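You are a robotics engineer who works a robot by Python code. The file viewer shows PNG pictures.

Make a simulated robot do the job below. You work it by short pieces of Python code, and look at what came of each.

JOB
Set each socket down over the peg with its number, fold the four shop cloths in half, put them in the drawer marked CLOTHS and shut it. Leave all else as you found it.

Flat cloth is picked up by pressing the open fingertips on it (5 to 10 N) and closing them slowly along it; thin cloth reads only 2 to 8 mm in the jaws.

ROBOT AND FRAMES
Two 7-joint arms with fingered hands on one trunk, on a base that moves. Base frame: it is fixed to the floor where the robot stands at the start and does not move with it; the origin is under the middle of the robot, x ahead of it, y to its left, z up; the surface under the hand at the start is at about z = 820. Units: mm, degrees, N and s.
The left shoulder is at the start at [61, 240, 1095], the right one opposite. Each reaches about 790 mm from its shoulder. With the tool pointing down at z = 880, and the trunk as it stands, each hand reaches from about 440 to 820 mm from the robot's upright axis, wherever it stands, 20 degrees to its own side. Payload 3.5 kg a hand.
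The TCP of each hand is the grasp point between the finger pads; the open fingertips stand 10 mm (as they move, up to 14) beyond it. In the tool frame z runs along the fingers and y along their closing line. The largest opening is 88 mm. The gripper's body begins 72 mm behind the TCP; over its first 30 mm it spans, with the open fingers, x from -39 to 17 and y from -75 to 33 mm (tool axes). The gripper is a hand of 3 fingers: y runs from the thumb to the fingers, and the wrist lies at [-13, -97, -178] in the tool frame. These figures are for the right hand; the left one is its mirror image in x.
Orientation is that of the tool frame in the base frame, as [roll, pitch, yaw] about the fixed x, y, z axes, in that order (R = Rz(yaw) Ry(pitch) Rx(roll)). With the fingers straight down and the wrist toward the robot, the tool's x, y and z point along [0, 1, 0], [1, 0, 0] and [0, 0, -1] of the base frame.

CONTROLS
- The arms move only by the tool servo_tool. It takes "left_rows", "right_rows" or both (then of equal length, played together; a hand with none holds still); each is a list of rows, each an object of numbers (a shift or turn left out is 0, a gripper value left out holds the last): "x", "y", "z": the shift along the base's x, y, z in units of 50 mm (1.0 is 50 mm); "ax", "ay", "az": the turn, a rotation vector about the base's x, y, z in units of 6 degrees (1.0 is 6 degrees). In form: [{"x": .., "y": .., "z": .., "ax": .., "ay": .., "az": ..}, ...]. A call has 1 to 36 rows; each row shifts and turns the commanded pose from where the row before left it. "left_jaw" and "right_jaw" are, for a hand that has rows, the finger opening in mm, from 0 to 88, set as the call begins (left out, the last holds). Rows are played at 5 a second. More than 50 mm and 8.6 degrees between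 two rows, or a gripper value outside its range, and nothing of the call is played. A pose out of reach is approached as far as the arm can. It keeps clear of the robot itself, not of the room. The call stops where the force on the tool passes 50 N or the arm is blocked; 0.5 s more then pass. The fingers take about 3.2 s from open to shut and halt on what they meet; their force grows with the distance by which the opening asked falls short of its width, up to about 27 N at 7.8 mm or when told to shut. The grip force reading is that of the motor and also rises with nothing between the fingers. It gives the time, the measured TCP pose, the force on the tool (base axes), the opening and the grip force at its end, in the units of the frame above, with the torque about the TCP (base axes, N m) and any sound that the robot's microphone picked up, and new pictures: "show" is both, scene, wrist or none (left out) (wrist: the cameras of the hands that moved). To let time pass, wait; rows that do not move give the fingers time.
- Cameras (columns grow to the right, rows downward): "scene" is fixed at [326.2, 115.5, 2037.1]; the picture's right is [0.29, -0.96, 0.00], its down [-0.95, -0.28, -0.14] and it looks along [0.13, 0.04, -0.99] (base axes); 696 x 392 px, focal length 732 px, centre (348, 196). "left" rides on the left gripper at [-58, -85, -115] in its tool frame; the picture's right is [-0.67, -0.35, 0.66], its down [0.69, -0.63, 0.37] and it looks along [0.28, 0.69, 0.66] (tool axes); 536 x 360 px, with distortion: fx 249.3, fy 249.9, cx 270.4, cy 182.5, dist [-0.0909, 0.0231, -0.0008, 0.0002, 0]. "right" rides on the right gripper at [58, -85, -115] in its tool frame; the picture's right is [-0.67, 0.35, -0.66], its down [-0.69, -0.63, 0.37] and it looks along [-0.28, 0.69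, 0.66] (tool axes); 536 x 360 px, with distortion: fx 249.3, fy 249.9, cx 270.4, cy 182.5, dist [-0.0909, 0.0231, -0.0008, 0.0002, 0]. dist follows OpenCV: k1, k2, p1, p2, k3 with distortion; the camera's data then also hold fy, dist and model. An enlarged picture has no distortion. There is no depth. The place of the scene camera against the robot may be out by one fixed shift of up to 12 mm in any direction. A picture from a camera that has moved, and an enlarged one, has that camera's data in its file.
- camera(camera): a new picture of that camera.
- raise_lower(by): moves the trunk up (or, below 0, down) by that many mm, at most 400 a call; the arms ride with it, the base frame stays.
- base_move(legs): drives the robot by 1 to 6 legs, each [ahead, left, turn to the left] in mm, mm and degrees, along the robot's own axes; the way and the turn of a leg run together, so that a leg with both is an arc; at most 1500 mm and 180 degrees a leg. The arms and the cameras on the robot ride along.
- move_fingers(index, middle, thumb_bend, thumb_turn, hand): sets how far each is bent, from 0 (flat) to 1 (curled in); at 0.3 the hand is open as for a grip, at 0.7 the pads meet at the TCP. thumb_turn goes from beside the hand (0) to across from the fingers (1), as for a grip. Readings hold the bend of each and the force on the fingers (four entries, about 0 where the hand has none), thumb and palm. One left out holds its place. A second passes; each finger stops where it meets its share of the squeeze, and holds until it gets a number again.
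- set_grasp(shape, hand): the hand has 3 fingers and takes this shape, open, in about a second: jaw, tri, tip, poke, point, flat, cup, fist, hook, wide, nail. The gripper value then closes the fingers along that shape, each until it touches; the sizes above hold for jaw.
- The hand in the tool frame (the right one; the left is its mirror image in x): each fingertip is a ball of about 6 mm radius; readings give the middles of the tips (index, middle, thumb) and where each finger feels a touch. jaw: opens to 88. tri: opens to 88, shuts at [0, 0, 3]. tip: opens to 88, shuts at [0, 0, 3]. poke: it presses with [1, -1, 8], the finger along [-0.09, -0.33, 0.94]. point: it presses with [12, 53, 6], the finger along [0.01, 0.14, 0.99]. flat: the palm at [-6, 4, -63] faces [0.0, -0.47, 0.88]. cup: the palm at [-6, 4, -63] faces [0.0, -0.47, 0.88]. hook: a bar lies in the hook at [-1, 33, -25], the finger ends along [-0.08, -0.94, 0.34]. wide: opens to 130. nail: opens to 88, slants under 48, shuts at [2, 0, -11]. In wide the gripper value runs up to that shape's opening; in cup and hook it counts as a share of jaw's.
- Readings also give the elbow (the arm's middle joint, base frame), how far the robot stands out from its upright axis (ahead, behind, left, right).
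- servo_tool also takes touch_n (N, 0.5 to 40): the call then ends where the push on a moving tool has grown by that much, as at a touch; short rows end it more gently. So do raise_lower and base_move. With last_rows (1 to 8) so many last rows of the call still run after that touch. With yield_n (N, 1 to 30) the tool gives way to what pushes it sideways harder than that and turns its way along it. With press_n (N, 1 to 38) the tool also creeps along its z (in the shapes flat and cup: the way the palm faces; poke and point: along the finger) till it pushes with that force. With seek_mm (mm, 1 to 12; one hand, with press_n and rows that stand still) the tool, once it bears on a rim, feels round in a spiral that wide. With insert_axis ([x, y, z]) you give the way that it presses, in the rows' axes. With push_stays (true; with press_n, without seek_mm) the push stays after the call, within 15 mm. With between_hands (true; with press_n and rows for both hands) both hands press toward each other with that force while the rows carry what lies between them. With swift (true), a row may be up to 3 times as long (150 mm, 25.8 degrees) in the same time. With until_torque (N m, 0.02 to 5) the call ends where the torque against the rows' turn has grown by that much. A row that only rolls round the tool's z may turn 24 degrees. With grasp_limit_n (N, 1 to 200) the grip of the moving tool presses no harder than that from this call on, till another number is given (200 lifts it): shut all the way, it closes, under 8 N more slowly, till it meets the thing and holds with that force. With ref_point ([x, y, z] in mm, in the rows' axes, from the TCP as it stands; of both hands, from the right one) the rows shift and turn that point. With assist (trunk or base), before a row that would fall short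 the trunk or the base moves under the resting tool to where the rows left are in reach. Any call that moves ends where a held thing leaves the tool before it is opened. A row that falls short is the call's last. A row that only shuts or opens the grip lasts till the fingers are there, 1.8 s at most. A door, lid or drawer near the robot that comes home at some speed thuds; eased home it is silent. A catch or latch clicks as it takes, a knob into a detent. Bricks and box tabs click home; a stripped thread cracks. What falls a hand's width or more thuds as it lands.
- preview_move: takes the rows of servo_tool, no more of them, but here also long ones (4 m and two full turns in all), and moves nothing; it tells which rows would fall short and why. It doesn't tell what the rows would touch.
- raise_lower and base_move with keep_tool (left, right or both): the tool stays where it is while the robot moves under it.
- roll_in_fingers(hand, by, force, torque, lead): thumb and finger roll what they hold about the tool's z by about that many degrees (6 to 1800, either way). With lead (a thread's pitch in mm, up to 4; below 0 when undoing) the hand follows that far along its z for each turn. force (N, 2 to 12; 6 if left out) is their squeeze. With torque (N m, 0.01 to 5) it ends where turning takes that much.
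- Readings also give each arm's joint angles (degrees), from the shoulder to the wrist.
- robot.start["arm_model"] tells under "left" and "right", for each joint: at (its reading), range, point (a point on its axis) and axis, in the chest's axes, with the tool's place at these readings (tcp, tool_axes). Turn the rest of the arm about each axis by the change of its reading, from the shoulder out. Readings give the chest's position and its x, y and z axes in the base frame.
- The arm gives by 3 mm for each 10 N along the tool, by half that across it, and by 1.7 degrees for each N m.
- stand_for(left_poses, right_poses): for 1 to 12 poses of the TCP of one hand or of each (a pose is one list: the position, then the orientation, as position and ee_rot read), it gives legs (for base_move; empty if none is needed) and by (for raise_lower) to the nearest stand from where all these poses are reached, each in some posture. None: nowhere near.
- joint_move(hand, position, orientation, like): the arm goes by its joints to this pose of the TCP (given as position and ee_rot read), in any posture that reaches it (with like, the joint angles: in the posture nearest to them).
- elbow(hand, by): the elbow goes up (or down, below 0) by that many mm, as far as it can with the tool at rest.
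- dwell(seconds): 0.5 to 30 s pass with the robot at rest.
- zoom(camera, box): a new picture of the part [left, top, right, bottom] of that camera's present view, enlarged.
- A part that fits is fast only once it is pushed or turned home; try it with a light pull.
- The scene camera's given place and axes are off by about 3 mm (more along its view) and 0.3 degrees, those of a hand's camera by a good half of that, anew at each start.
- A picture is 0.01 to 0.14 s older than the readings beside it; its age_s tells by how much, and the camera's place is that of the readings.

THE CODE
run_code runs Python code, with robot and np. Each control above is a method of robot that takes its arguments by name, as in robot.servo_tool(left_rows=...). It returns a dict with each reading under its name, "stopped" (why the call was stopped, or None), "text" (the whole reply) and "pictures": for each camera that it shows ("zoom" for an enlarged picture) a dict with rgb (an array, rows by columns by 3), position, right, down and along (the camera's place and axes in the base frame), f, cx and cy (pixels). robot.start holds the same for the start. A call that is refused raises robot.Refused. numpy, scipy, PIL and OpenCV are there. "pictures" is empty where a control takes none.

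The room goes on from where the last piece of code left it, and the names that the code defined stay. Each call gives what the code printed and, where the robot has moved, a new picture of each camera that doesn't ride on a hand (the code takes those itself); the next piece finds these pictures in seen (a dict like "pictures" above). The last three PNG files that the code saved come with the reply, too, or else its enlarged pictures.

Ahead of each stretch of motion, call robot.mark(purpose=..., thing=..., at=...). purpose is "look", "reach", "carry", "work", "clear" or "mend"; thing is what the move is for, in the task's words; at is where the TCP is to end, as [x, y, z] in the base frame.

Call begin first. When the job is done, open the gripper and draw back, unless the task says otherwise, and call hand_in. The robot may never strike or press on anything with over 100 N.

Request:
begin()

```text
The code runs in /workdir/runs/start0.
time: 0.0
left_position: [344.0, 442.7, 840.5]
left_ee_rot: [179.9, 0.2, 90.0]
left_contact_force: [0.0, 0.0, 0.0]
left_wrist_torque: [0.0, 0.0, 0.0]
left_grip_width: 87.5
left_finger_force: 0.2
left_shape: jaw
left_bend: [0.3, 0.3, 0.3, 0.97]
left_finger forces: [0.1, 0.0, 0.0, 0.0, 0.1, 0.0]
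left_fingertips: [[-5.3, 48.9, 2.1], [8.9, 49.5, 2.4], [-0.5, -49.7, 1.9]]
left_joint angles: [-31.0, 64.6, 33.4, 131.8, 79.1, -68.1, 39.4]
left_elbow: [-36.0, 514.0, 1013.0]
right_position: [401.1, 56.9, 1132.2]
right_ee_rot: [-179.9, 0.1, 90.0]
right_contact_force: [0.0, 0.0, 0.0]
right_wrist_torque: [0.0, 0.0, 0.0]
right_grip_width: 87.5
right_finger_force: 0.0
right_shape: jaw
right_bend: [0.3, 0.3, 0.3, 0.97]
right_finger forces: [0.1, 0.0, 0.1, 0.1, 0.0, 0.0]
right_fingertips: [[4.2, 48.8, 2.3], [-8.6, 50.1, 2.9], [0.4, -49.9, 0.4]]
right_joint angles: [148.0, 39.9, -87.6, 107.4, -110.3, 98.1, -112.0]
right_elbow: [289.0, -243.0, 1348.0]
trunk travel left (down, up): [-177.0, 277.0]
robot x, y, heading: [-1.9, -3.0, 0.3]
stands out: [460.0, 230.0, 580.0, 300.0]
chest position: [33.2, 1.9, 1097.4]
chest axes: [[0.979, -0.0004, -0.2037], [0.0, 1.0, -0.0017], [0.2037, 0.0017, 0.979]]
at 0 s; pictures: scene
```

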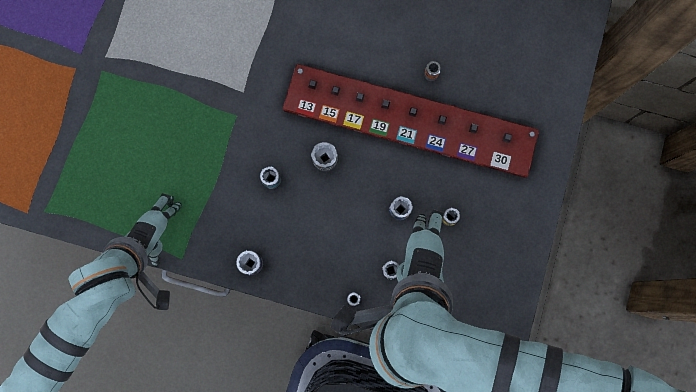

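```python
import numpy as np, cv2
from PIL import Image
print(robot.start.keys())
for k,v in robot.start.items():
    if k not in ('pictures','text'): print(k, v)
def save(p,name,scale=1):
    im=Image.fromarray(p['rgb'])
    if scale!=1: im=im.resize((int(im.width*scale),int(im.height*scale)),Image.LANCZOS)
    im.save(name)
for c in ['scene','left','right']:
    r=robot.camera(camera=c)
    p=r['pictures'][c]
    print(c,{k:v for k,v in p.items() if k!='rgb'})
    save(p,c+'.png',2)
```

```text
dict_keys(['stopped', 'text', 'time', 'left_position', 'left_ee_rot', 'left_contact_force', 'left_wrist_torque', 'left_grip_width', 'left_finger_force', 'left_shape', 'left_bend', 'left_finger forces', 'left_fingertips', 'left_joint angles', 'left_elbow', 'right_position', 'right_ee_rot', 'right_contact_force', 'right_wrist_torque', 'right_grip_width', 'right_finger_force', 'right_shape', 'right_bend', 'right_finger forces', 'right_fingertips', 'right_joint angles', 'right_elbow', 'trunk travel left (down, up)', 'robot x, y, heading', 'stands out', 'chest position', 'chest axes', 'pictures', 'arm_model'])
stopped None
time 0.0
left_position [344.0, 442.7, 840.5]
left_ee_rot [179.9, 0.2, 90.0]
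left_contact_force [0.0, 0.0, 0.0]
left_wrist_torque [0.0, 0.0, 0.0]
left_grip_width 87.5
left_finger_force 0.2
left_shape jaw
left_bend [0.3, 0.3, 0.3, 0.97]
left_finger forces [0.1, 0.0, 0.0, 0.0, 0.1, 0.0]
left_fingertips [[-5.3, 48.9, 2.1], [8.9, 49.5, 2.4], [-0.5, -49.7, 1.9]]
left_joint angles [-31.0, 64.6, 33.4, 131.8, 79.1, -68.1, 39.4]
left_elbow [-36.0, 514.0, 1013.0]
right_position [401.1, 56.9, 1132.2]
right_ee_rot [-179.9, 0.1, 90.0]
right_contact_force [0.0, 0.0, 0.0]
right_wrist_torque [0.0, 0.0, 0.0]
right_grip_width 87.5
right_finger_force 0.0
right_shape jaw
right_bend [0.3, 0.3, 0.3, 0.97]
right_finger forces [0.1, 0.0, 0.1, 0.1, 0.0, 0.0]
right_fingertips [[4.2, 48.8, 2.3], [-8.6, 50.1, 2.9], [0.4, -49.9, 0.4]]
right_joint angles [148.0, 39.9, -87.6, 107.4, -110.3, 98.1, -112.0]
right_elbow [289.0, -243.0, 1348.0]
trunk travel left (down, up) [-177.0, 277.0]
robot x, y, heading [-1.9, -3.0, 0.3]
stands out [460.0, 230.0, 580.0, 300.0]
chest position [33.2, 1.9, 1097.4]
chest axes [[0.979, -0.0004, -0.2037], [0.0, 1.0, -0.0017], [0.2037, 0.0017, 0.979]]
arm_model {'left': {'at': [-30.97, 64.6, 33.43, 131.84, 79.11, -68.06, 39.36], 'range': [[-66.0, 170.0], [-23.0, 147.0], [-147.0, 147.0], [2.0, 144.0], [-164.0, 164.0], [-164.0, 164.0], [-172.0, 172.0]], 'point': [[37.4, 171.1, 1.1], [27.1, 237.7, 3.9], [-4.3, 316.7, -26.4], [-51.0, 512.2, -96.3], [43.5, 510.9, -80.0], [222.5, 452.5, -31.3], [264.0, 452.5, -67.4]], 'axis': [[0.001, -0.9548, -0.2971], [0.8584, 0.1532, -0.4895], [0.3479, -0.8752, 0.3361], [0.1584, -0.2984, -0.9412], [-0.9205, 0.3003, -0.2501], [-0.7383, -0.669, -0.0859], [-0.7544, 0.0006, 0.6565]], 'slides': [False, False, False, False, False, False, False], 'tcp': [354.1, 439.7, -185.2], 'tool_axes': [[0.0008, 1.0, -0.0001], [0.9783, -0.0007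, 0.2074], [0.2074, -0.0002, -0.9783]]}, 'right': {'at': [147.96, 39.93, -87.63, 107.37, -110.27, 98.14, -111.95], 'range': [[-66.0, 170.0], [-23.0, 147.0], [-147.0, 147.0], [2.0, 144.0], [-164.0, 164.0], [-164.0, 164.0], [-172.0, 172.0]], 'point': [[37.5, -174.9, 0.5], [48.0, -231.5, 35.6], [92.0, -244.1, 113.5], [199.7, -245.1, 297.0], [216.1, -150.8, 303.3], [219.2, 39.8, 265.0], [260.5, 39.9, 228.8]], 'axis': [[-0.0003, -0.9558, 0.2939], [0.8488, -0.1556, -0.5053], [0.4875, -0.1395, 0.8619], [-0.8565, 0.1151, 0.5031], [0.0161, 0.9803, -0.1968], [-0.154, 0.3255, -0.9329], [0.7517, 0.0022, -0.6595]], 'slides': [False, False, False, False, False, False, False], 'tcp': [350.2, 52.9, 110.7], 'tool_axes': [[-0.0011, 1.0, 0.0021], [0.9791, 0.0006, 0.2035], [0.2035, 0.0023, -0.9791]]}}
scene {'position': array([ 326.2,  115.5, 2037.1]), 'right': array([ 0.2861, -0.9582,  0.    ]), 'down': array([-0.9489, -0.2834, -0.1387]), 'along': array([ 0.1329,  0.0397, -0.9903]), 'f': 731.5, 'cx': 348.0, 'cy': 196.0, 'age_s': 0.098}
left {'position': array([258.5, 385.3, 955.5]), 'right': array([-0.3481, -0.6722, -0.6536]), 'down': array([-0.6271,  0.6851, -0.3707]), 'along': array([ 0.697 ,  0.2808, -0.6599]), 'f': 249.3, 'cx': 270.4, 'cy': 182.5, 'fy': 249.9, 'dist': array([-0.0909,  0.0231, -0.0008,  0.0002,  0.    ]), 'model': 'radial', 'age_s': 0.017}
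right {'position': array([ 315.8,  113.8, 1247.7]), 'right': array([ 0.3489, -0.669 ,  0.6564]), 'down': array([-0.6303, -0.6858, -0.3639]), 'along': array([ 0.6936, -0.2867, -0.6609]), 'f': 249.3, 'cx': 270.4, 'cy': 182.5, 'fy': 249.9, 'dist': array([-0.0909,  0.0231, -0.0008,  0.0002,  0.    ]), 'model': 'radial', 'age_s': 0.037}
at 0 s; pictures: scene.png, left.png, right.png
```

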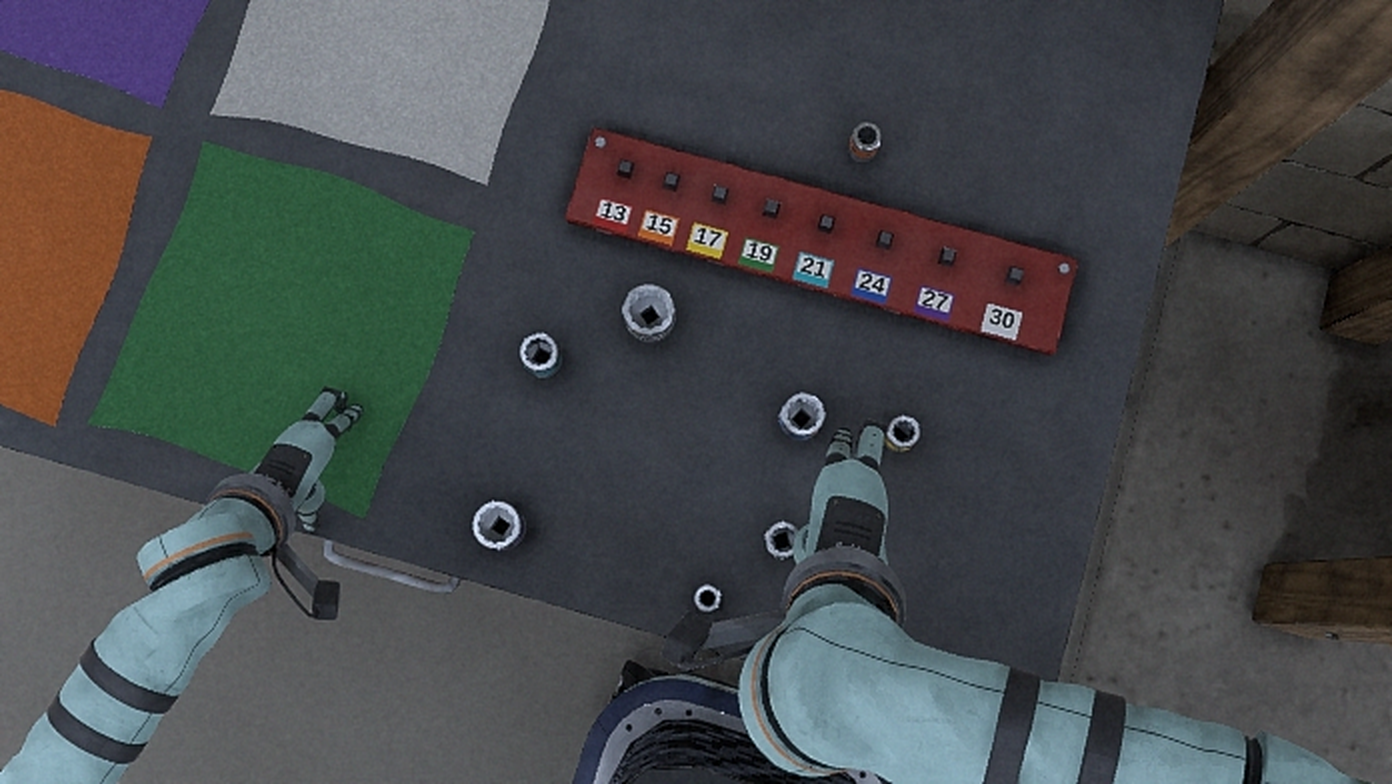

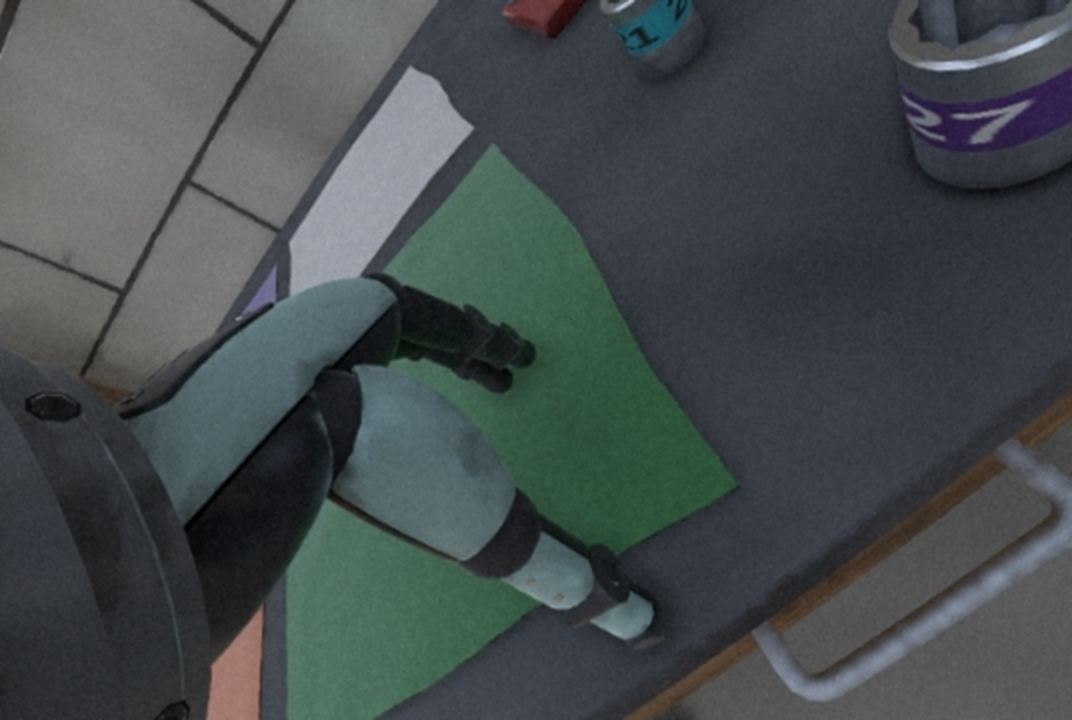

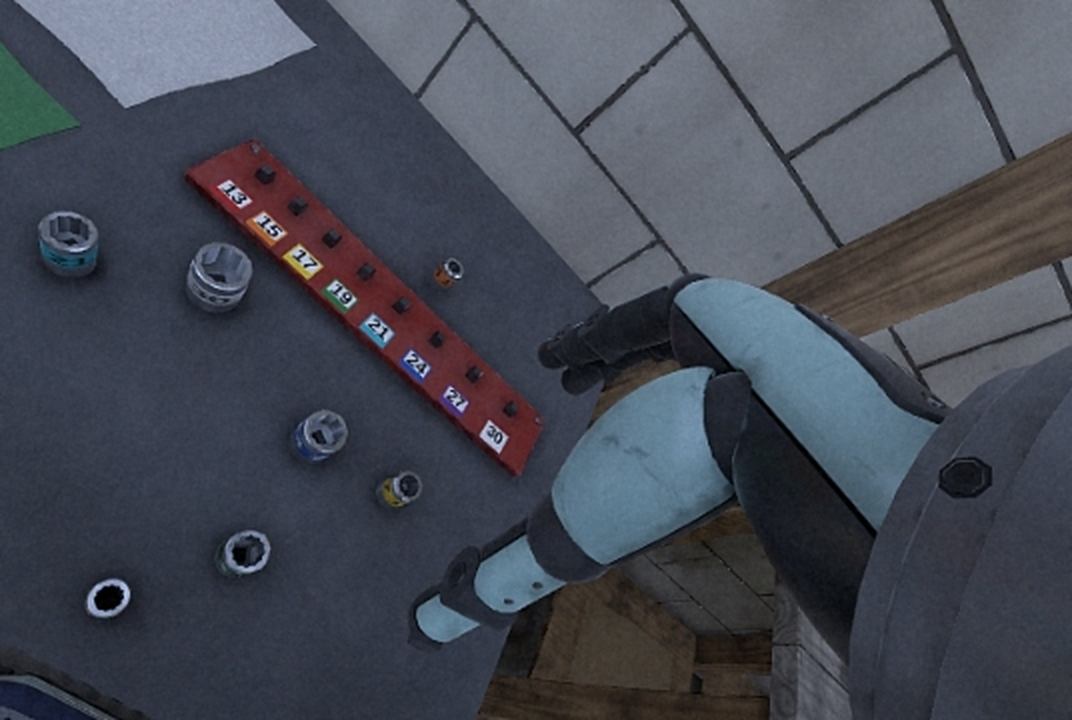

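```python
from scipy.spatial.transform import Rotation as Rot
def ray(p,u,v):
    if 'dist' in p and p.get('dist') is not None and np.any(p['dist']):
        K=np.array([[p['f'],0,p['cx']],[0,p.get('fy',p['f']),p['cy']],[0,0,1]])
        xy=cv2.undistortPointsIter(np.array([[[u,v]]],float),K,np.array(p['dist']),None,None,(cv2.TERM_CRITERIA_COUNT|cv2.TERM_CRITERIA_EPS,50,1e-9))[0,0]
    else:
        xy=((u-p['cx'])/p['f'],(v-p['cy'])/p.get('fy',p['f']))
    d=np.array(p['right'])*xy[0]+np.array(p['down'])*xy[1]+np.array(p['along'])
    return np.array(p['position'],float),d/np.linalg.norm(d)
def bp(p,u,v,z):
    o,d=ray(p,u,v); return o+d*(z-o[2])/d[2]
def proj(p,X):
    X=np.atleast_2d(np.array(X,float))-p['position']
    x=X@p['right']/(X@p['along']); y=X@p['down']/(X@p['along'])
    if 'dist' in p and p.get('dist') is not None:
        k1,k2,p1,p2,k3=p['dist']; r2=x*x+y*y; s=1+k1*r2+k2*r2**2+k3*r2**3
        x,y=x*s+2*p1*x*y+p2*(r2+2*x*x), y*s+p1*(r2+2*y*y)+2*p2*x*y
    return np.stack([p['cx']+p['f']*x,p['cy']+p.get('fy',p['f'])*y],-1)
def tri(rays):
    A=np.zeros((3,3));b=np.zeros(3)
    for o,d in rays:
        M=np.eye(3)-np.outer(d,d);A+=M;b+=M@o
    X=np.linalg.solve(A,b)
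    return X,[float(np.linalg.norm(np.cross(X-o,d))) for o,d in rays]
def zoom(c,box,name=None):
    r=robot.zoom(camera=c,box=list(box)); p=r['pictures']['zoom']
    if name: save(p,name)
    return p
z1=zoom('scene',[270,50,410,150],'z1.png')
z2=zoom('scene',[400,50,550,190],'z2.png')
z3=zoom('scene',[220,130,360,290],'z3.png')
for z in (z1,z2,z3): print(z['rgb'].shape,{k:v for k,v in z.items() if k!='rgb'})
```

```text
(392, 696, 3) {'position': array([ 326.2,  115.5, 2037.1]), 'right': array([ 0.2861, -0.9582,  0.    ]), 'down': array([-0.9489, -0.2834, -0.1387]), 'along': array([ 0.1329,  0.0397, -0.9903]), 'f': 2867.4, 'cx': 379.4, 'cy': 572.3, 'age_s': 0.098}
(392, 696, 3) {'position': array([ 326.2,  115.5, 2037.1]), 'right': array([ 0.2861, -0.9582,  0.    ]), 'down': array([-0.9489, -0.2834, -0.1387]), 'along': array([ 0.1329,  0.0397, -0.9903]), 'f': 2048.1, 'cx': -7.6, 'cy': 408.8, 'age_s': 0.098}
(392, 696, 3) {'position': array([ 326.2,  115.5, 2037.1]), 'right': array([ 0.2861, -0.9582,  0.    ]), 'down': array([-0.9489, -0.2834, -0.1387]), 'along': array([ 0.1329,  0.0397, -0.9903]), 'f': 1792.1, 'cx': 490.1, 'cy': 161.7, 'age_s': 0.098}
at 0 s; pictures: z1.png, z2.png, z3.png
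```

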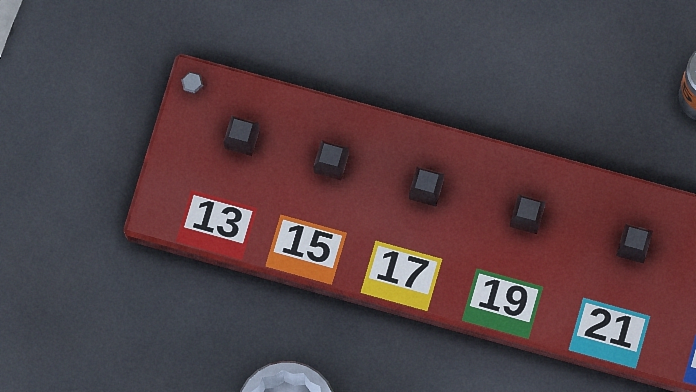

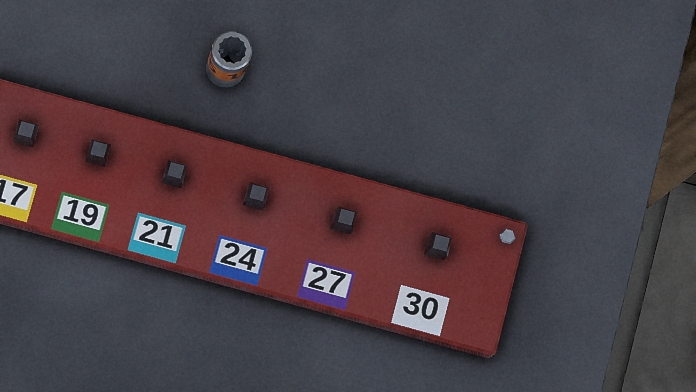

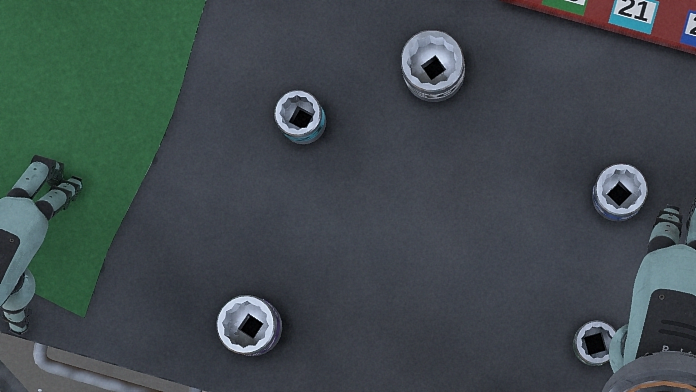

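```python
spx={'21':(270,177),'30':(324,156),'27':(248,262),'24':(401,208),'17':(451,216),'19':(391,269),'13':(354,299),'15':(433,70)}
SZ={}
tiles=[]
for k,(u,v) in spx.items():
    p=zoom('scene',[u-36,v-20,u+35,v+20]); SZ[k]=p
    tiles.append(p['rgb'][:,152:544])
    print(k,p['f'],p['cx'],p['cy'])
im=np.vstack([np.hstack(tiles[:4]),np.hstack(tiles[4:])])
Image.fromarray(im).save('s.png')
```

```text
21 7168.5 1117.3 382.2
30 7168.5 588.1 588.0
27 7168.5 1332.9 -450.8
24 7168.5 -166.5 78.4
17 7168.5 -656.5 0.0
19 7168.5 -68.5 -519.4
13 7168.5 294.1 -813.4
15 7168.5 -480.1 1430.8
at 0 s; pictures: s.png
```

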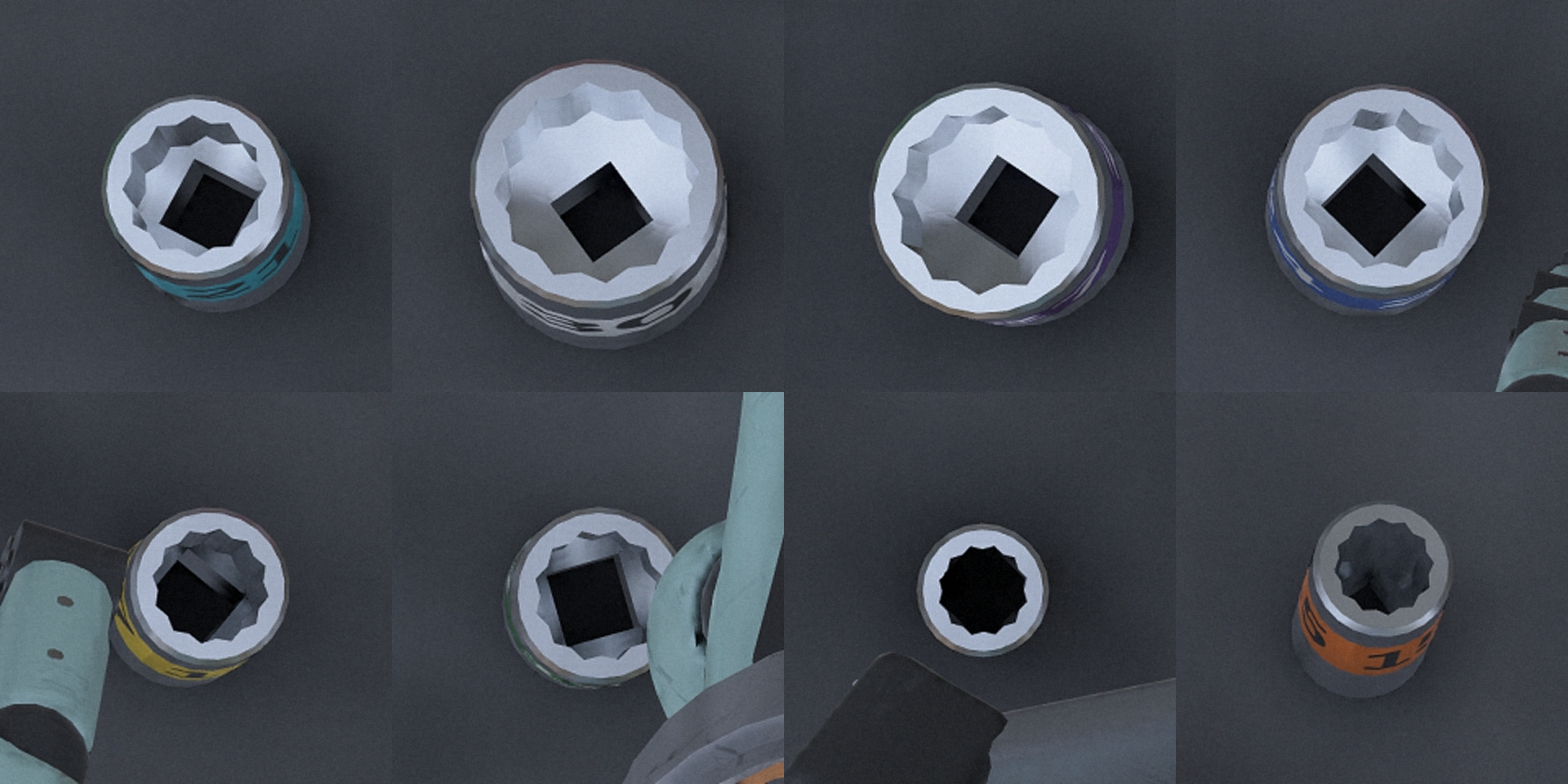

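```python
def enh(a,g=0.5,lo=0,hi=120):
    a=np.clip((a.astype(float)-lo)/(hi-lo),0,1)**g
    return (a*255).astype(np.uint8)
def avgzoom(c,box,n=6):
    ps=[zoom(c,box) for i in range(n)]
    p=dict(ps[0]); p['rgb']=np.mean([q['rgb'].astype(float) for q in ps],0).round().astype(np.uint8); 
    p['var']=np.std([q['rgb'].astype(float) for q in ps],0).mean()
    return p
t=[]
for k in ['13','15','17']:
    u,v=spx[k]
    p=avgzoom('scene',[u-36,v-20,u+35,v+20]); print(p['var'])
    a=p['rgb'][96:296,248:448]
    t.append(cv2.resize(enh(a,0.6,0,60 if k=='13' else 130),None,fx=2.5,fy=2.5,interpolation=cv2.INTER_CUBIC))
Image.fromarray(np.hstack(t)).save('a.png')
R0=robot.camera(camera='right')['pictures']['right']
rpx={'21':(34,121),'30':(109,137),'24':(160,217),'17':(200,245),'19':(122,276),'13':(54,299),'15':(225,136)}
RZ={};tiles=[]
for k,(u,v) in rpx.items():
    p=zoom('right',[max(0,u-36),v-24,u+36,v+24]); RZ[k]=p
    print(k,p['rgb'].shape,{kk:vv for kk,vv in p.items() if kk!='rgb'})
    tiles.append(p['rgb'][:,88:448])
tiles.append(tiles[0]*0)
Image.fromarray(np.vstack([np.hstack(tiles[:4]),np.hstack(tiles[4:])])).save('b.png')
```

```text
1.895428543603337
1.895826790960487
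1.8968126446680267
21 (357, 536, 3) {'position': array([ 315.8,  113.8, 1247.7]), 'right': array([ 0.3489, -0.669 ,  0.6564]), 'down': array([-0.6303, -0.6858, -0.3639]), 'along': array([ 0.6936, -0.2867, -0.6609]), 'f': 1600.1, 'cx': 1897.4, 'cy': 603.0, 'age_s': 0.037}
30 (357, 536, 3) {'position': array([ 315.8,  113.8, 1247.7]), 'right': array([ 0.3489, -0.669 ,  0.6564]), 'down': array([-0.6303, -0.6858, -0.3639]), 'along': array([ 0.6936, -0.2867, -0.6609]), 'f': 1647.6, 'cx': 1384.1, 'cy': 493.4, 'age_s': 0.037}
24 (357, 536, 3) {'position': array([ 315.8,  113.8, 1247.7]), 'right': array([ 0.3489, -0.669 ,  0.6564]), 'down': array([-0.6303, -0.6858, -0.3639]), 'along': array([ 0.6936, -0.2867, -0.6609]), 'f': 1741.4, 'cx': 1060.1, 'cy': -70.1, 'age_s': 0.037}
17 (357, 536, 3) {'position': array([ 315.8,  113.8, 1247.7]), 'right': array([ 0.3489, -0.669 ,  0.6564]), 'down': array([-0.6303, -0.6858, -0.3639]), 'along': array([ 0.6936, -0.2867, -0.6609]), 'f': 1775.4, 'cx': 780.8, 'cy': -275.0, 'age_s': 0.037}
19 (357, 536, 3) {'position': array([ 315.8,  113.8, 1247.7]), 'right': array([ 0.3489, -0.669 ,  0.6564]), 'down': array([-0.6303, -0.6858, -0.3639]), 'along': array([ 0.6936, -0.2867, -0.6609]), 'f': 1638.6, 'cx': 1293.9, 'cy': -467.3, 'age_s': 0.037}
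13 (357, 536, 3) {'position': array([ 315.8,  113.8, 1247.7]), 'right': array([ 0.3489, -0.669 ,  0.6564]), 'down': array([-0.6303, -0.6858, -0.3639]), 'along': array([ 0.6936, -0.2867, -0.6609]), 'f': 1558.5, 'cx': 1730.5, 'cy': -608.7, 'age_s': 0.037}
15 (357, 536, 3) {'position': array([ 315.8,  113.8, 1247.7]), 'right': array([ 0.3489, -0.669 ,  0.6564]), 'down': array([-0.6303, -0.6858, -0.3639]), 'along': array([ 0.6936, -0.2867, -0.6609]), 'f': 1817.4, 'cx': 604.1, 'cy': 521.0, 'age_s': 0.037}
at 0 s; pictures: a.png, b.png
```

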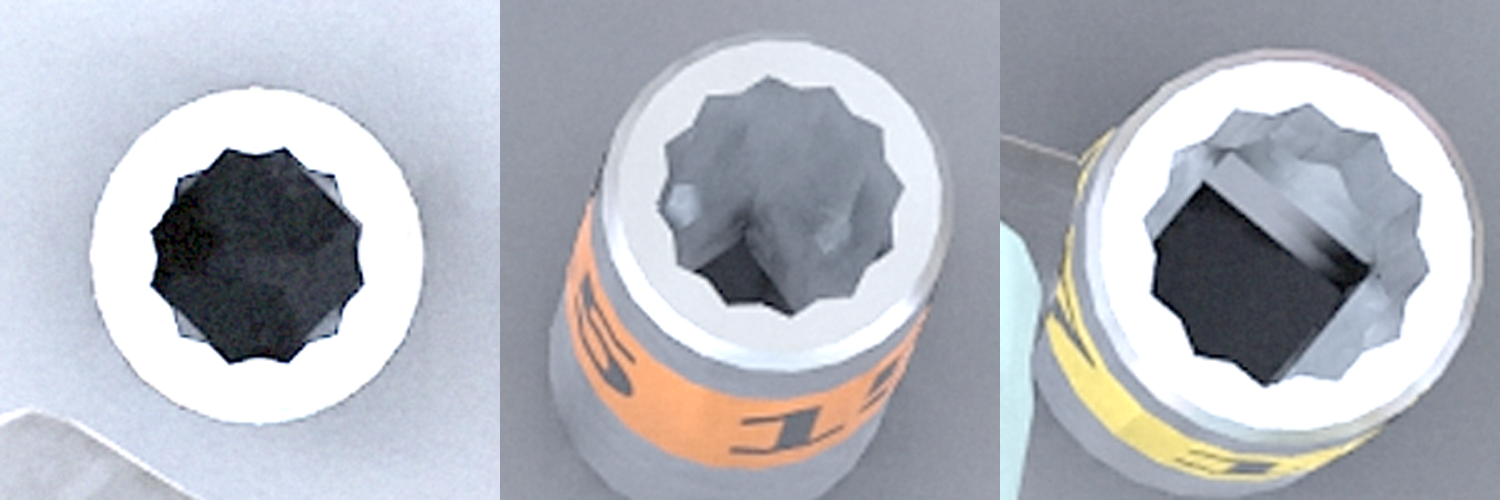

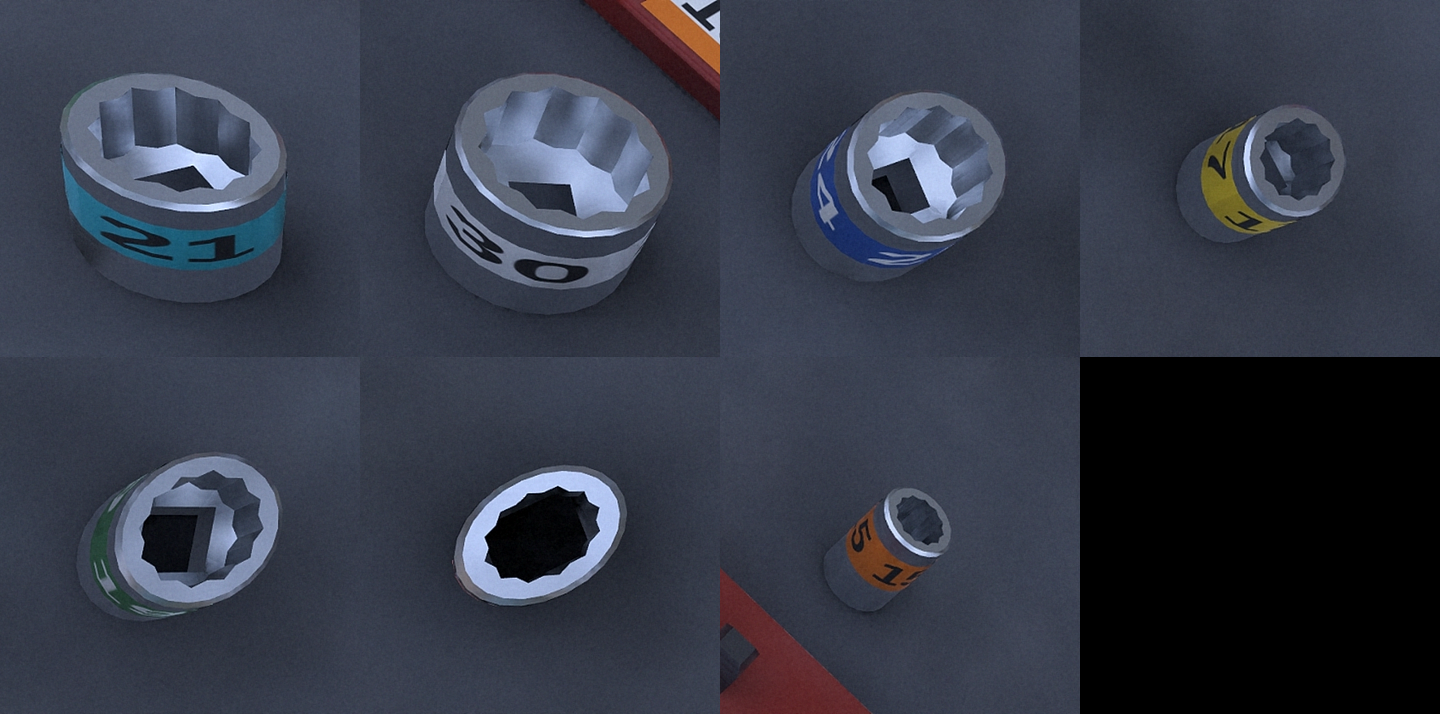

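```python
S0=robot.camera(camera='scene')['pictures']['scene']
L0=robot.camera(camera='left')['pictures']['left']
ra=avgzoom('right',[85,62,185,150],4); save(ra,'a.png',2)
rb=avgzoom('right',[175,140,285,245],4); save(rb,'b.png',2)
for z in (ra,rb): print(z['rgb'].shape,z['f'],z['cx'],z['cy'])
# rough
top={'21':((347,187),(173,141)),'30':((357,184),(568-360+88-88,150)),'24':((359,189),(927-720,165)),'17':((362,195),(1295-1080,160)),'19':((358,197),(202,530-357)),'13':((351,197),(540-360,535-357)),'15':((362,175),(917-720,521-357))}
for k,(a,b) in top.items():
    X,e=tri([ray(SZ[k],*a),ray(RZ[k],b[0]+88,b[1])]); print(k,X.round(1),np.round(e,1))
```

```text
(357, 536, 3) 935.9 801.4 480.4
(357, 536, 3) 835.0 406.1 144.1
21 [475.7 294.3 873. ] [2. 2.]
30 [534.4 220.3 875.3] [2.8 2.8]
24 [491.8  77.4 860.6] [3.3 3.3]
17 [503.7  -5.8 853.5] [3.1 3.1]
19 [392.7  63.4 845.2] [2.3 2.3]
13 [327.4 109.7 907.5] [3. 3.]
15 [731.8  91.  860. ] [3.8 3.8]
at 0 s; pictures: a.png, b.png
```

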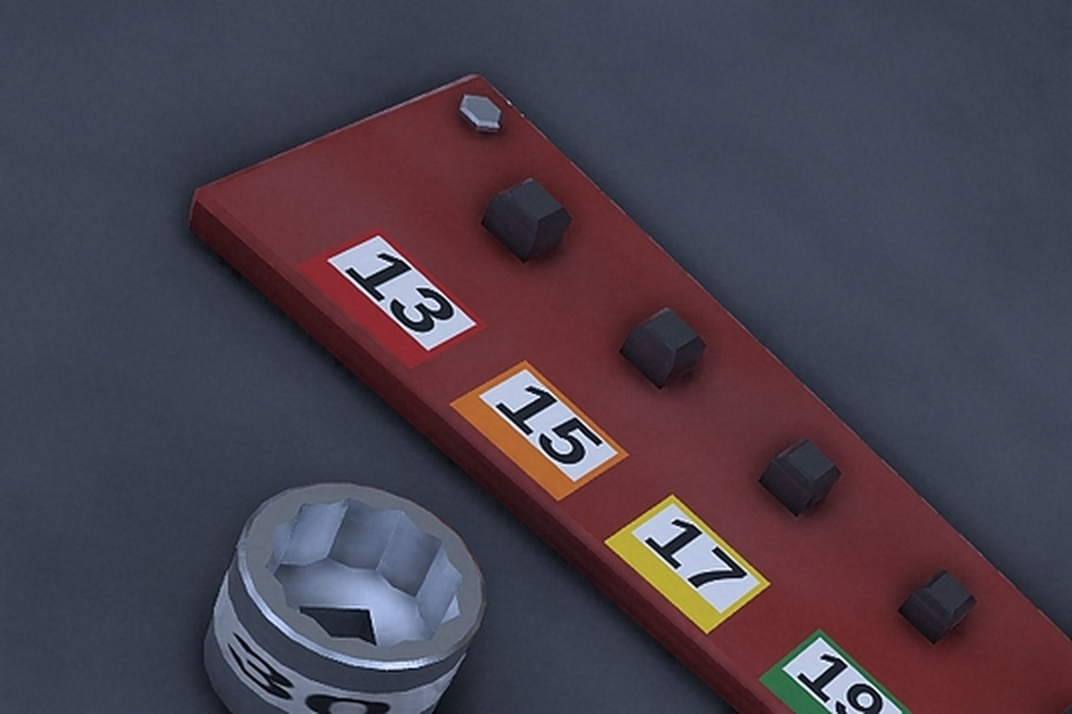

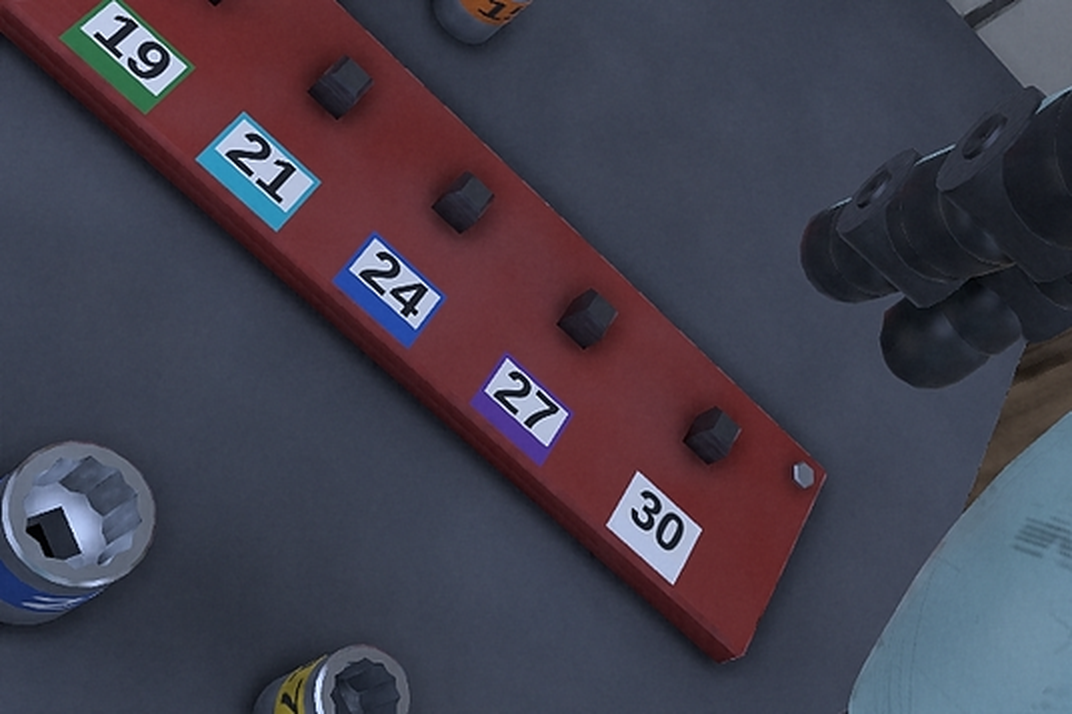

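```python
from scipy import ndimage as ndi
from scipy.optimize import minimize, least_squares
def zoomat(c,full,X,half,n=3):
    u,v=proj(full,X)[0]
    H,W=full['rgb'].shape[:2]
    hw=half*W/H
    box=[int(round(max(0,u-hw))),int(round(max(0,v-half))),int(round(min(W,u+hw))),int(round(min(H,v+half)))]
    return avgzoom(c,box,n)
def quadfit(mask):
    cs,_=cv2.findContours(mask.astype(np.uint8),cv2.RETR_EXTERNAL,cv2.CHAIN_APPROX_NONE)
    c=max(cs,key=cv2.contourArea); h=cv2.convexHull(c)
    for eps in np.linspace(0.01,0.1,30):
        ap=cv2.approxPolyDP(h,eps*cv2.arcLength(h,True),True)
        if len(ap)==4: break
    return ap[:,0].astype(float)
def refine_poly(gray,P,w=4,frac=(0.12,0.88)):
    n=len(P);lines=[]
    g=ndi.gaussian_filter(gray.astype(float),0.8)
    for i in range(n):
        a,b=P[i],P[(i+1)%n]; t=(b-a)/np.linalg.norm(b-a); nn=np.array([-t[1],t[0]])
        pts=[]
        for s in np.linspace(*frac,30):
            q=a+(b-a)*s; ds=np.arange(-w,w+.01,0.25)
            pr=ndi.map_coordinates(g,[q[1]+ds*nn[1],q[0]+ds*nn[0]],order=1)
            d=np.abs(np.gradient(pr)); d=np.clip(d-0.5*d.max(),0,None)
            pts.append(q+nn*(d*ds).sum()/max(d.sum(),1e-9))
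        vx,vy,x0,y0=cv2.fitLine(np.array(pts,np.float32),cv2.DIST_HUBER,0,0.01,0.01).ravel()
        lines.append(np.cross([x0,y0,1],[x0+vx,y0+vy,1]))
    out=[]
    for i in range(n):
        c=np.cross(lines[i-1],lines[i]); out.append(c[:2]/c[2])
    return np.array(out)
lab_s={'13':(307,106),'15':(329,112),'17':(353,119),'19':(379,126),'21':(406,134),'24':(435,142),'27':(467,150),'30':(501,160)}
lab_r={'13':(116,96),'15':(133,113),'17':(151,130),'19':(170,147),'21':(188,164),'24':(208,182),'27':(228,199),'30':(247,218)}
OBS=[] # (name, cam, picture, u, v)
viz=[]
for k in lab_s:
    for cam,(u,v),hw,hh in (('scene',lab_s[k],53,30),('right',lab_r[k],45,30)):
        p=avgzoom(cam,[u-hw,v-hh,u+hw,v+hh],3)
        a=p['rgb'].astype(float); g=a.min(2)
        thr=0.65*np.percentile(g,99.3)
        m=ndi.binary_fill_holes(ndi.binary_closing(g>thr,iterations=1))
        l,n=ndi.label(m); H,W=g.shape
        cen=ndi.center_of_mass(m,l,range(1,n+1)); ar=ndi.sum(m,l,range(1,n+1))
        best=min([i for i in range(n) if ar[i]>500],key=lambda i:np.hypot(cen[i][0]-H/2,cen[i][1]-W/2))
        Q=quadfit(l==best+1); Q=refine_poly(g,Q,3)
        W3=np.array([bp(p,*q,832) for q in Q]); c=W3.mean(0)
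        for q,w in zip(Q,W3):
            nm='L'+k+('f' if w[0]>c[0] else 'n')+('l' if w[1]>c[1] else 'r')
            OBS.append((nm,cam,p,q[0],q[1]))
        im=p['rgb'].copy(); cv2.polylines(im,[Q.round().astype(np.int32)],True,(0,255,0),1)
        viz.append(im[H//2-90:H//2+90,W//2-90:W//2+90])
Image.fromarray(np.vstack([np.hstack(viz[0::2]),np.hstack(viz[1::2])])).save('a.png')
names=sorted(set(o[0] for o in OBS))
for nm in names:
    X,e=tri([ray(o[2],o[3],o[4]) for o in OBS if o[0]==nm]); print(nm,X.round(1),np.round(e,1))
```

```text
L13fl [618.4 288.5 844.9] [2.7 2.7]
L13fr [618.9 262.6 843.8] [2.9 2.9]
L13nl [603.9 288.1 845.5] [2.6 2.6]
L13nr [603.9 261.9 845.7] [2.6 2.6]
L15fl [619.4 249.1 844.3] [2.9 2.9]
L15fr [619.5 223.  843.8] [3. 3.]
L15nl [604.8 248.7 845.2] [2.8 2.8]
L15nr [605.1 222.6 844.8] [2.9 2.9]
L17fl [620.8 207.3 842.4] [3.1 3.1]
L17fr [620.7 181.  842.2] [3.1 3.1]
L17nl [606.3 206.9 843.8] [3. 3.]
L17nr [606.3 180.8 842.2] [3.1 3.1]
L19fl [621.8 162.8 841.8] [3.2 3.2]
L19fr [622.8 136.6 840. ] [3.3 3.3]
L19nl [607.3 162.5 842.6] [3.1 3.1]
L19nr [607.6 136.3 841.9] [3.2 3.2]
L21fl [623.5 115.7 839. ] [3.3 3.3]
L21fr [624.6  89.4 838.7] [3.4 3.4]
L21nl [609.  115.5 840.4] [3.3 3.3]
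L21nr [610.2  89.2 838.9] [3.4 3.4]
L24fl [625.2  65.2 837.2] [3.4 3.4]
L24fr [626.3  38.8 836.7] [3.4 3.4]
L24nl [610.9  65.1 838. ] [3.4 3.4]
L24nr [611.5  38.5 836.5] [3.4 3.4]
L27fl [627.4  10.7 834.9] [3.3 3.3]
L27fr [627.5 -15.9 834.9] [3.4 3.4]
L27nl [612.8  10.6 835.9] [3.4 3.4]
L27nr [613.2 -16.2 834.6] [3.4 3.4]
L30fl [630.9 -46.  833.8] [3.4 3.4]
L30fr [631.8 -76.1 833. ] [3.3 3.3]
L30nl [607.2 -46.4 833.2] [3.3 3.3]
L30nr [608.  -76.7 832.5] [3.2 3.2]
at 0 s; pictures: a.png
```

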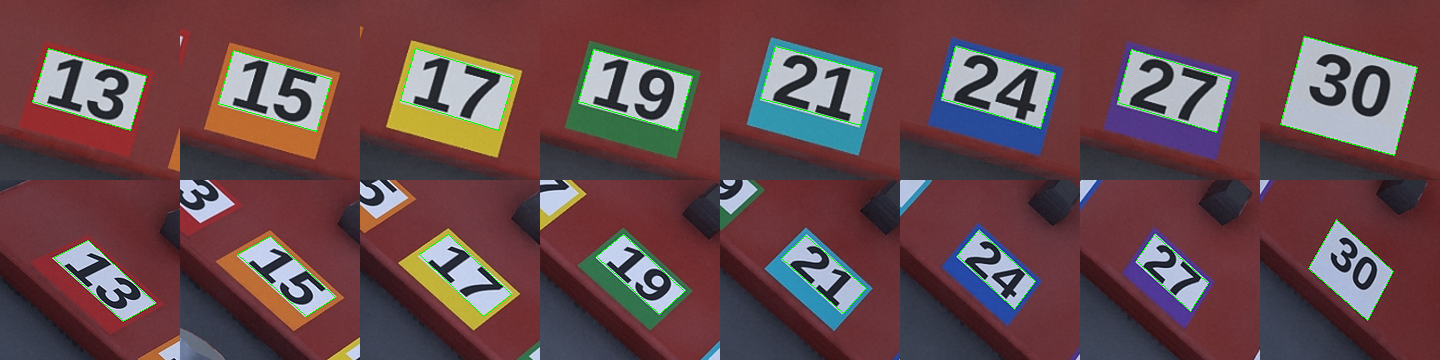

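```python
def gradimgs(rgb,s):
    a=rgb.astype(float); a=np.sqrt(a+4)*16
    return [(ndi.gaussian_filter(a[...,c],s,order=(0,1)),ndi.gaussian_filter(a[...,c],s,order=(1,0))) for c in range(3)]
def edgescore(G,p,segs,n=6):
    A=proj(p,segs[:,0]);B=proj(p,segs[:,1])
    t=B-A;L=np.linalg.norm(t,axis=1,keepdims=True)+1e-9;t=t/L
    s=(np.arange(n)+.5)/n
    Q=A[:,None]+(B-A)[:,None]*s[None,:,None]
    nx=np.repeat(-t[:,1],n);ny=np.repeat(t[:,0],n)
    co=[Q[...,1].ravel(),Q[...,0].ravel()]
    tot=0
    for gx,gy in G:
        tot=tot+(ndi.map_coordinates(gx,co,order=1)*nx+ndi.map_coordinates(gy,co,order=1)*ny)**2
    return np.mean(tot**0.35)
def poly2segs(P): return np.stack([P,np.roll(P,-1,0)],1)
def star(x,y,z,R,th,ratio=0.897):
    a=np.radians(th+np.arange(24)*15); r=np.where(np.arange(24)%2==0,R,R*ratio)
    return np.stack([x+r*np.cos(a),y+r*np.sin(a),np.full(24,z)],1)
def circ(x,y,z,R,n=48):
    a=np.arange(n)*2*np.pi/n
    return np.stack([x+R*np.cos(a),y+R*np.sin(a),np.full(n,z)],1)
def sq(x,y,z,w,th):
    a=np.radians(th+45+np.arange(4)*90); r=w/np.sqrt(2)
    return np.stack([x+r*np.cos(a),y+r*np.sin(a),np.full(4,z)],1)
def draw(im,p,P,col=(0,255,0),closed=True,sc=1):
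    cv2.polylines(im,[(((proj(p,P)+.5)*sc-.5)*16).round().astype(np.int32)],closed,col,1,cv2.LINE_AA,4)
def fitstar(p,uv,z,size):
    X=bp(p,*uv,z); R0=size/2/np.cos(np.pi/6)+0.2
    G=gradimgs(p['rgb'],2.5); best=None
    cands=[]
    for th in range(0,30,5):
        for dx in (-1,0,1):
            for dy in (-1,0,1):
                for dr in (0,0.6):
                    q=[X[0]+dx,X[1]+dy,R0+dr,th]
                    cands.append((edgescore(G,p,poly2segs(star(q[0],q[1],z,q[2],q[3])),3),q))
    cands.sort(key=lambda c:-c[0])
    G2=gradimgs(p['rgb'],1.2)
    for _,q in cands[:4]:
        q=np.array(q,float)
        for GG in (G,G2):
            f=lambda q:-edgescore(GG,p,poly2segs(star(q[0],q[1],z,q[2],q[3])),4)
            r=minimize(f,q,method='Nelder-Mead',options=dict(initial_simplex=np.vstack([q,q+np.diag([.4,.4,.3,2])]),xatol=.01,fatol=1e-4)); q=r.x
        if best is None or r.fun<best[0]: best=(r.fun,q)
    return best[1],-best[0]
top['27']=((358,202),None)
ST={}; viz=[]; viz2=[]
for k,(a,b) in top.items():
    q,s=fitstar(SZ[k],a,858,int(k)); ST[k,'scene']=q
    im=SZ[k]['rgb'].copy(); draw(im,SZ[k],star(q[0],q[1],858,q[2],q[3])); viz.append(im[46:346,202:502])
    OBS.append(('S'+k,'scene',SZ[k],*proj(SZ[k],[q[0],q[1],858])[0]))
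    line=f"{k} scene {q.round(2)} {s:.1f}"
    if b:
        q,s=fitstar(RZ[k],(b[0]+88,b[1]),858,int(k)); ST[k,'right']=q
        im=RZ[k]['rgb'].copy(); draw(im,RZ[k],star(q[0],q[1],858,q[2],q[3])); viz2.append(im[20:320,128:428])
        OBS.append(('S'+k,'right',RZ[k],*proj(RZ[k],[q[0],q[1],858])[0]))
        line+=f" right {q.round(2)} {s:.1f}"
    print(line)
viz2.append(viz2[0]*0)
Image.fromarray(np.vstack([np.hstack(viz[:4]),np.hstack(viz[4:]),np.hstack(viz2[:4]),np.hstack(viz2[4:])])).save('a.png')
la=avgzoom('left',[190,0,370,120],3); save(la,'b.png',2)
lb=avgzoom('left',[380,0,536,105],3); save(lb,'c.png',2)
```

```text
21 scene [479.36 295.43  12.03  18.74] 10.8 right [481.44 303.02  12.13  19.42] 7.2
30 scene [539.14 219.65  17.32  22.45] 5.9 right [543.05 227.51  17.54  22.36] 5.7
24 scene [491.86  74.07  13.81  32.07] 6.0 right [494.46  80.1   13.92   1.94] 7.2
17 scene [501.7   -8.01   9.71   6.33] 15.4 right [503.7   -2.05   9.78   6.31] 9.0
19 scene [390.04  61.39  10.89   2.36] 9.3 right [391.63  67.22  10.93   2.49] 13.2
13 scene [327.69 106.36   7.35  32.41] 21.2 right [328.97 112.25   7.45   2.38] 22.2
15 scene [732.39  87.62   8.59  20.88] 11.9 right [735.22  94.36   8.62  21.18] 10.5
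27 scene [335.27 285.79  15.54  13.09] 8.1
at 0 s; pictures: a.png, b.png, c.png
```

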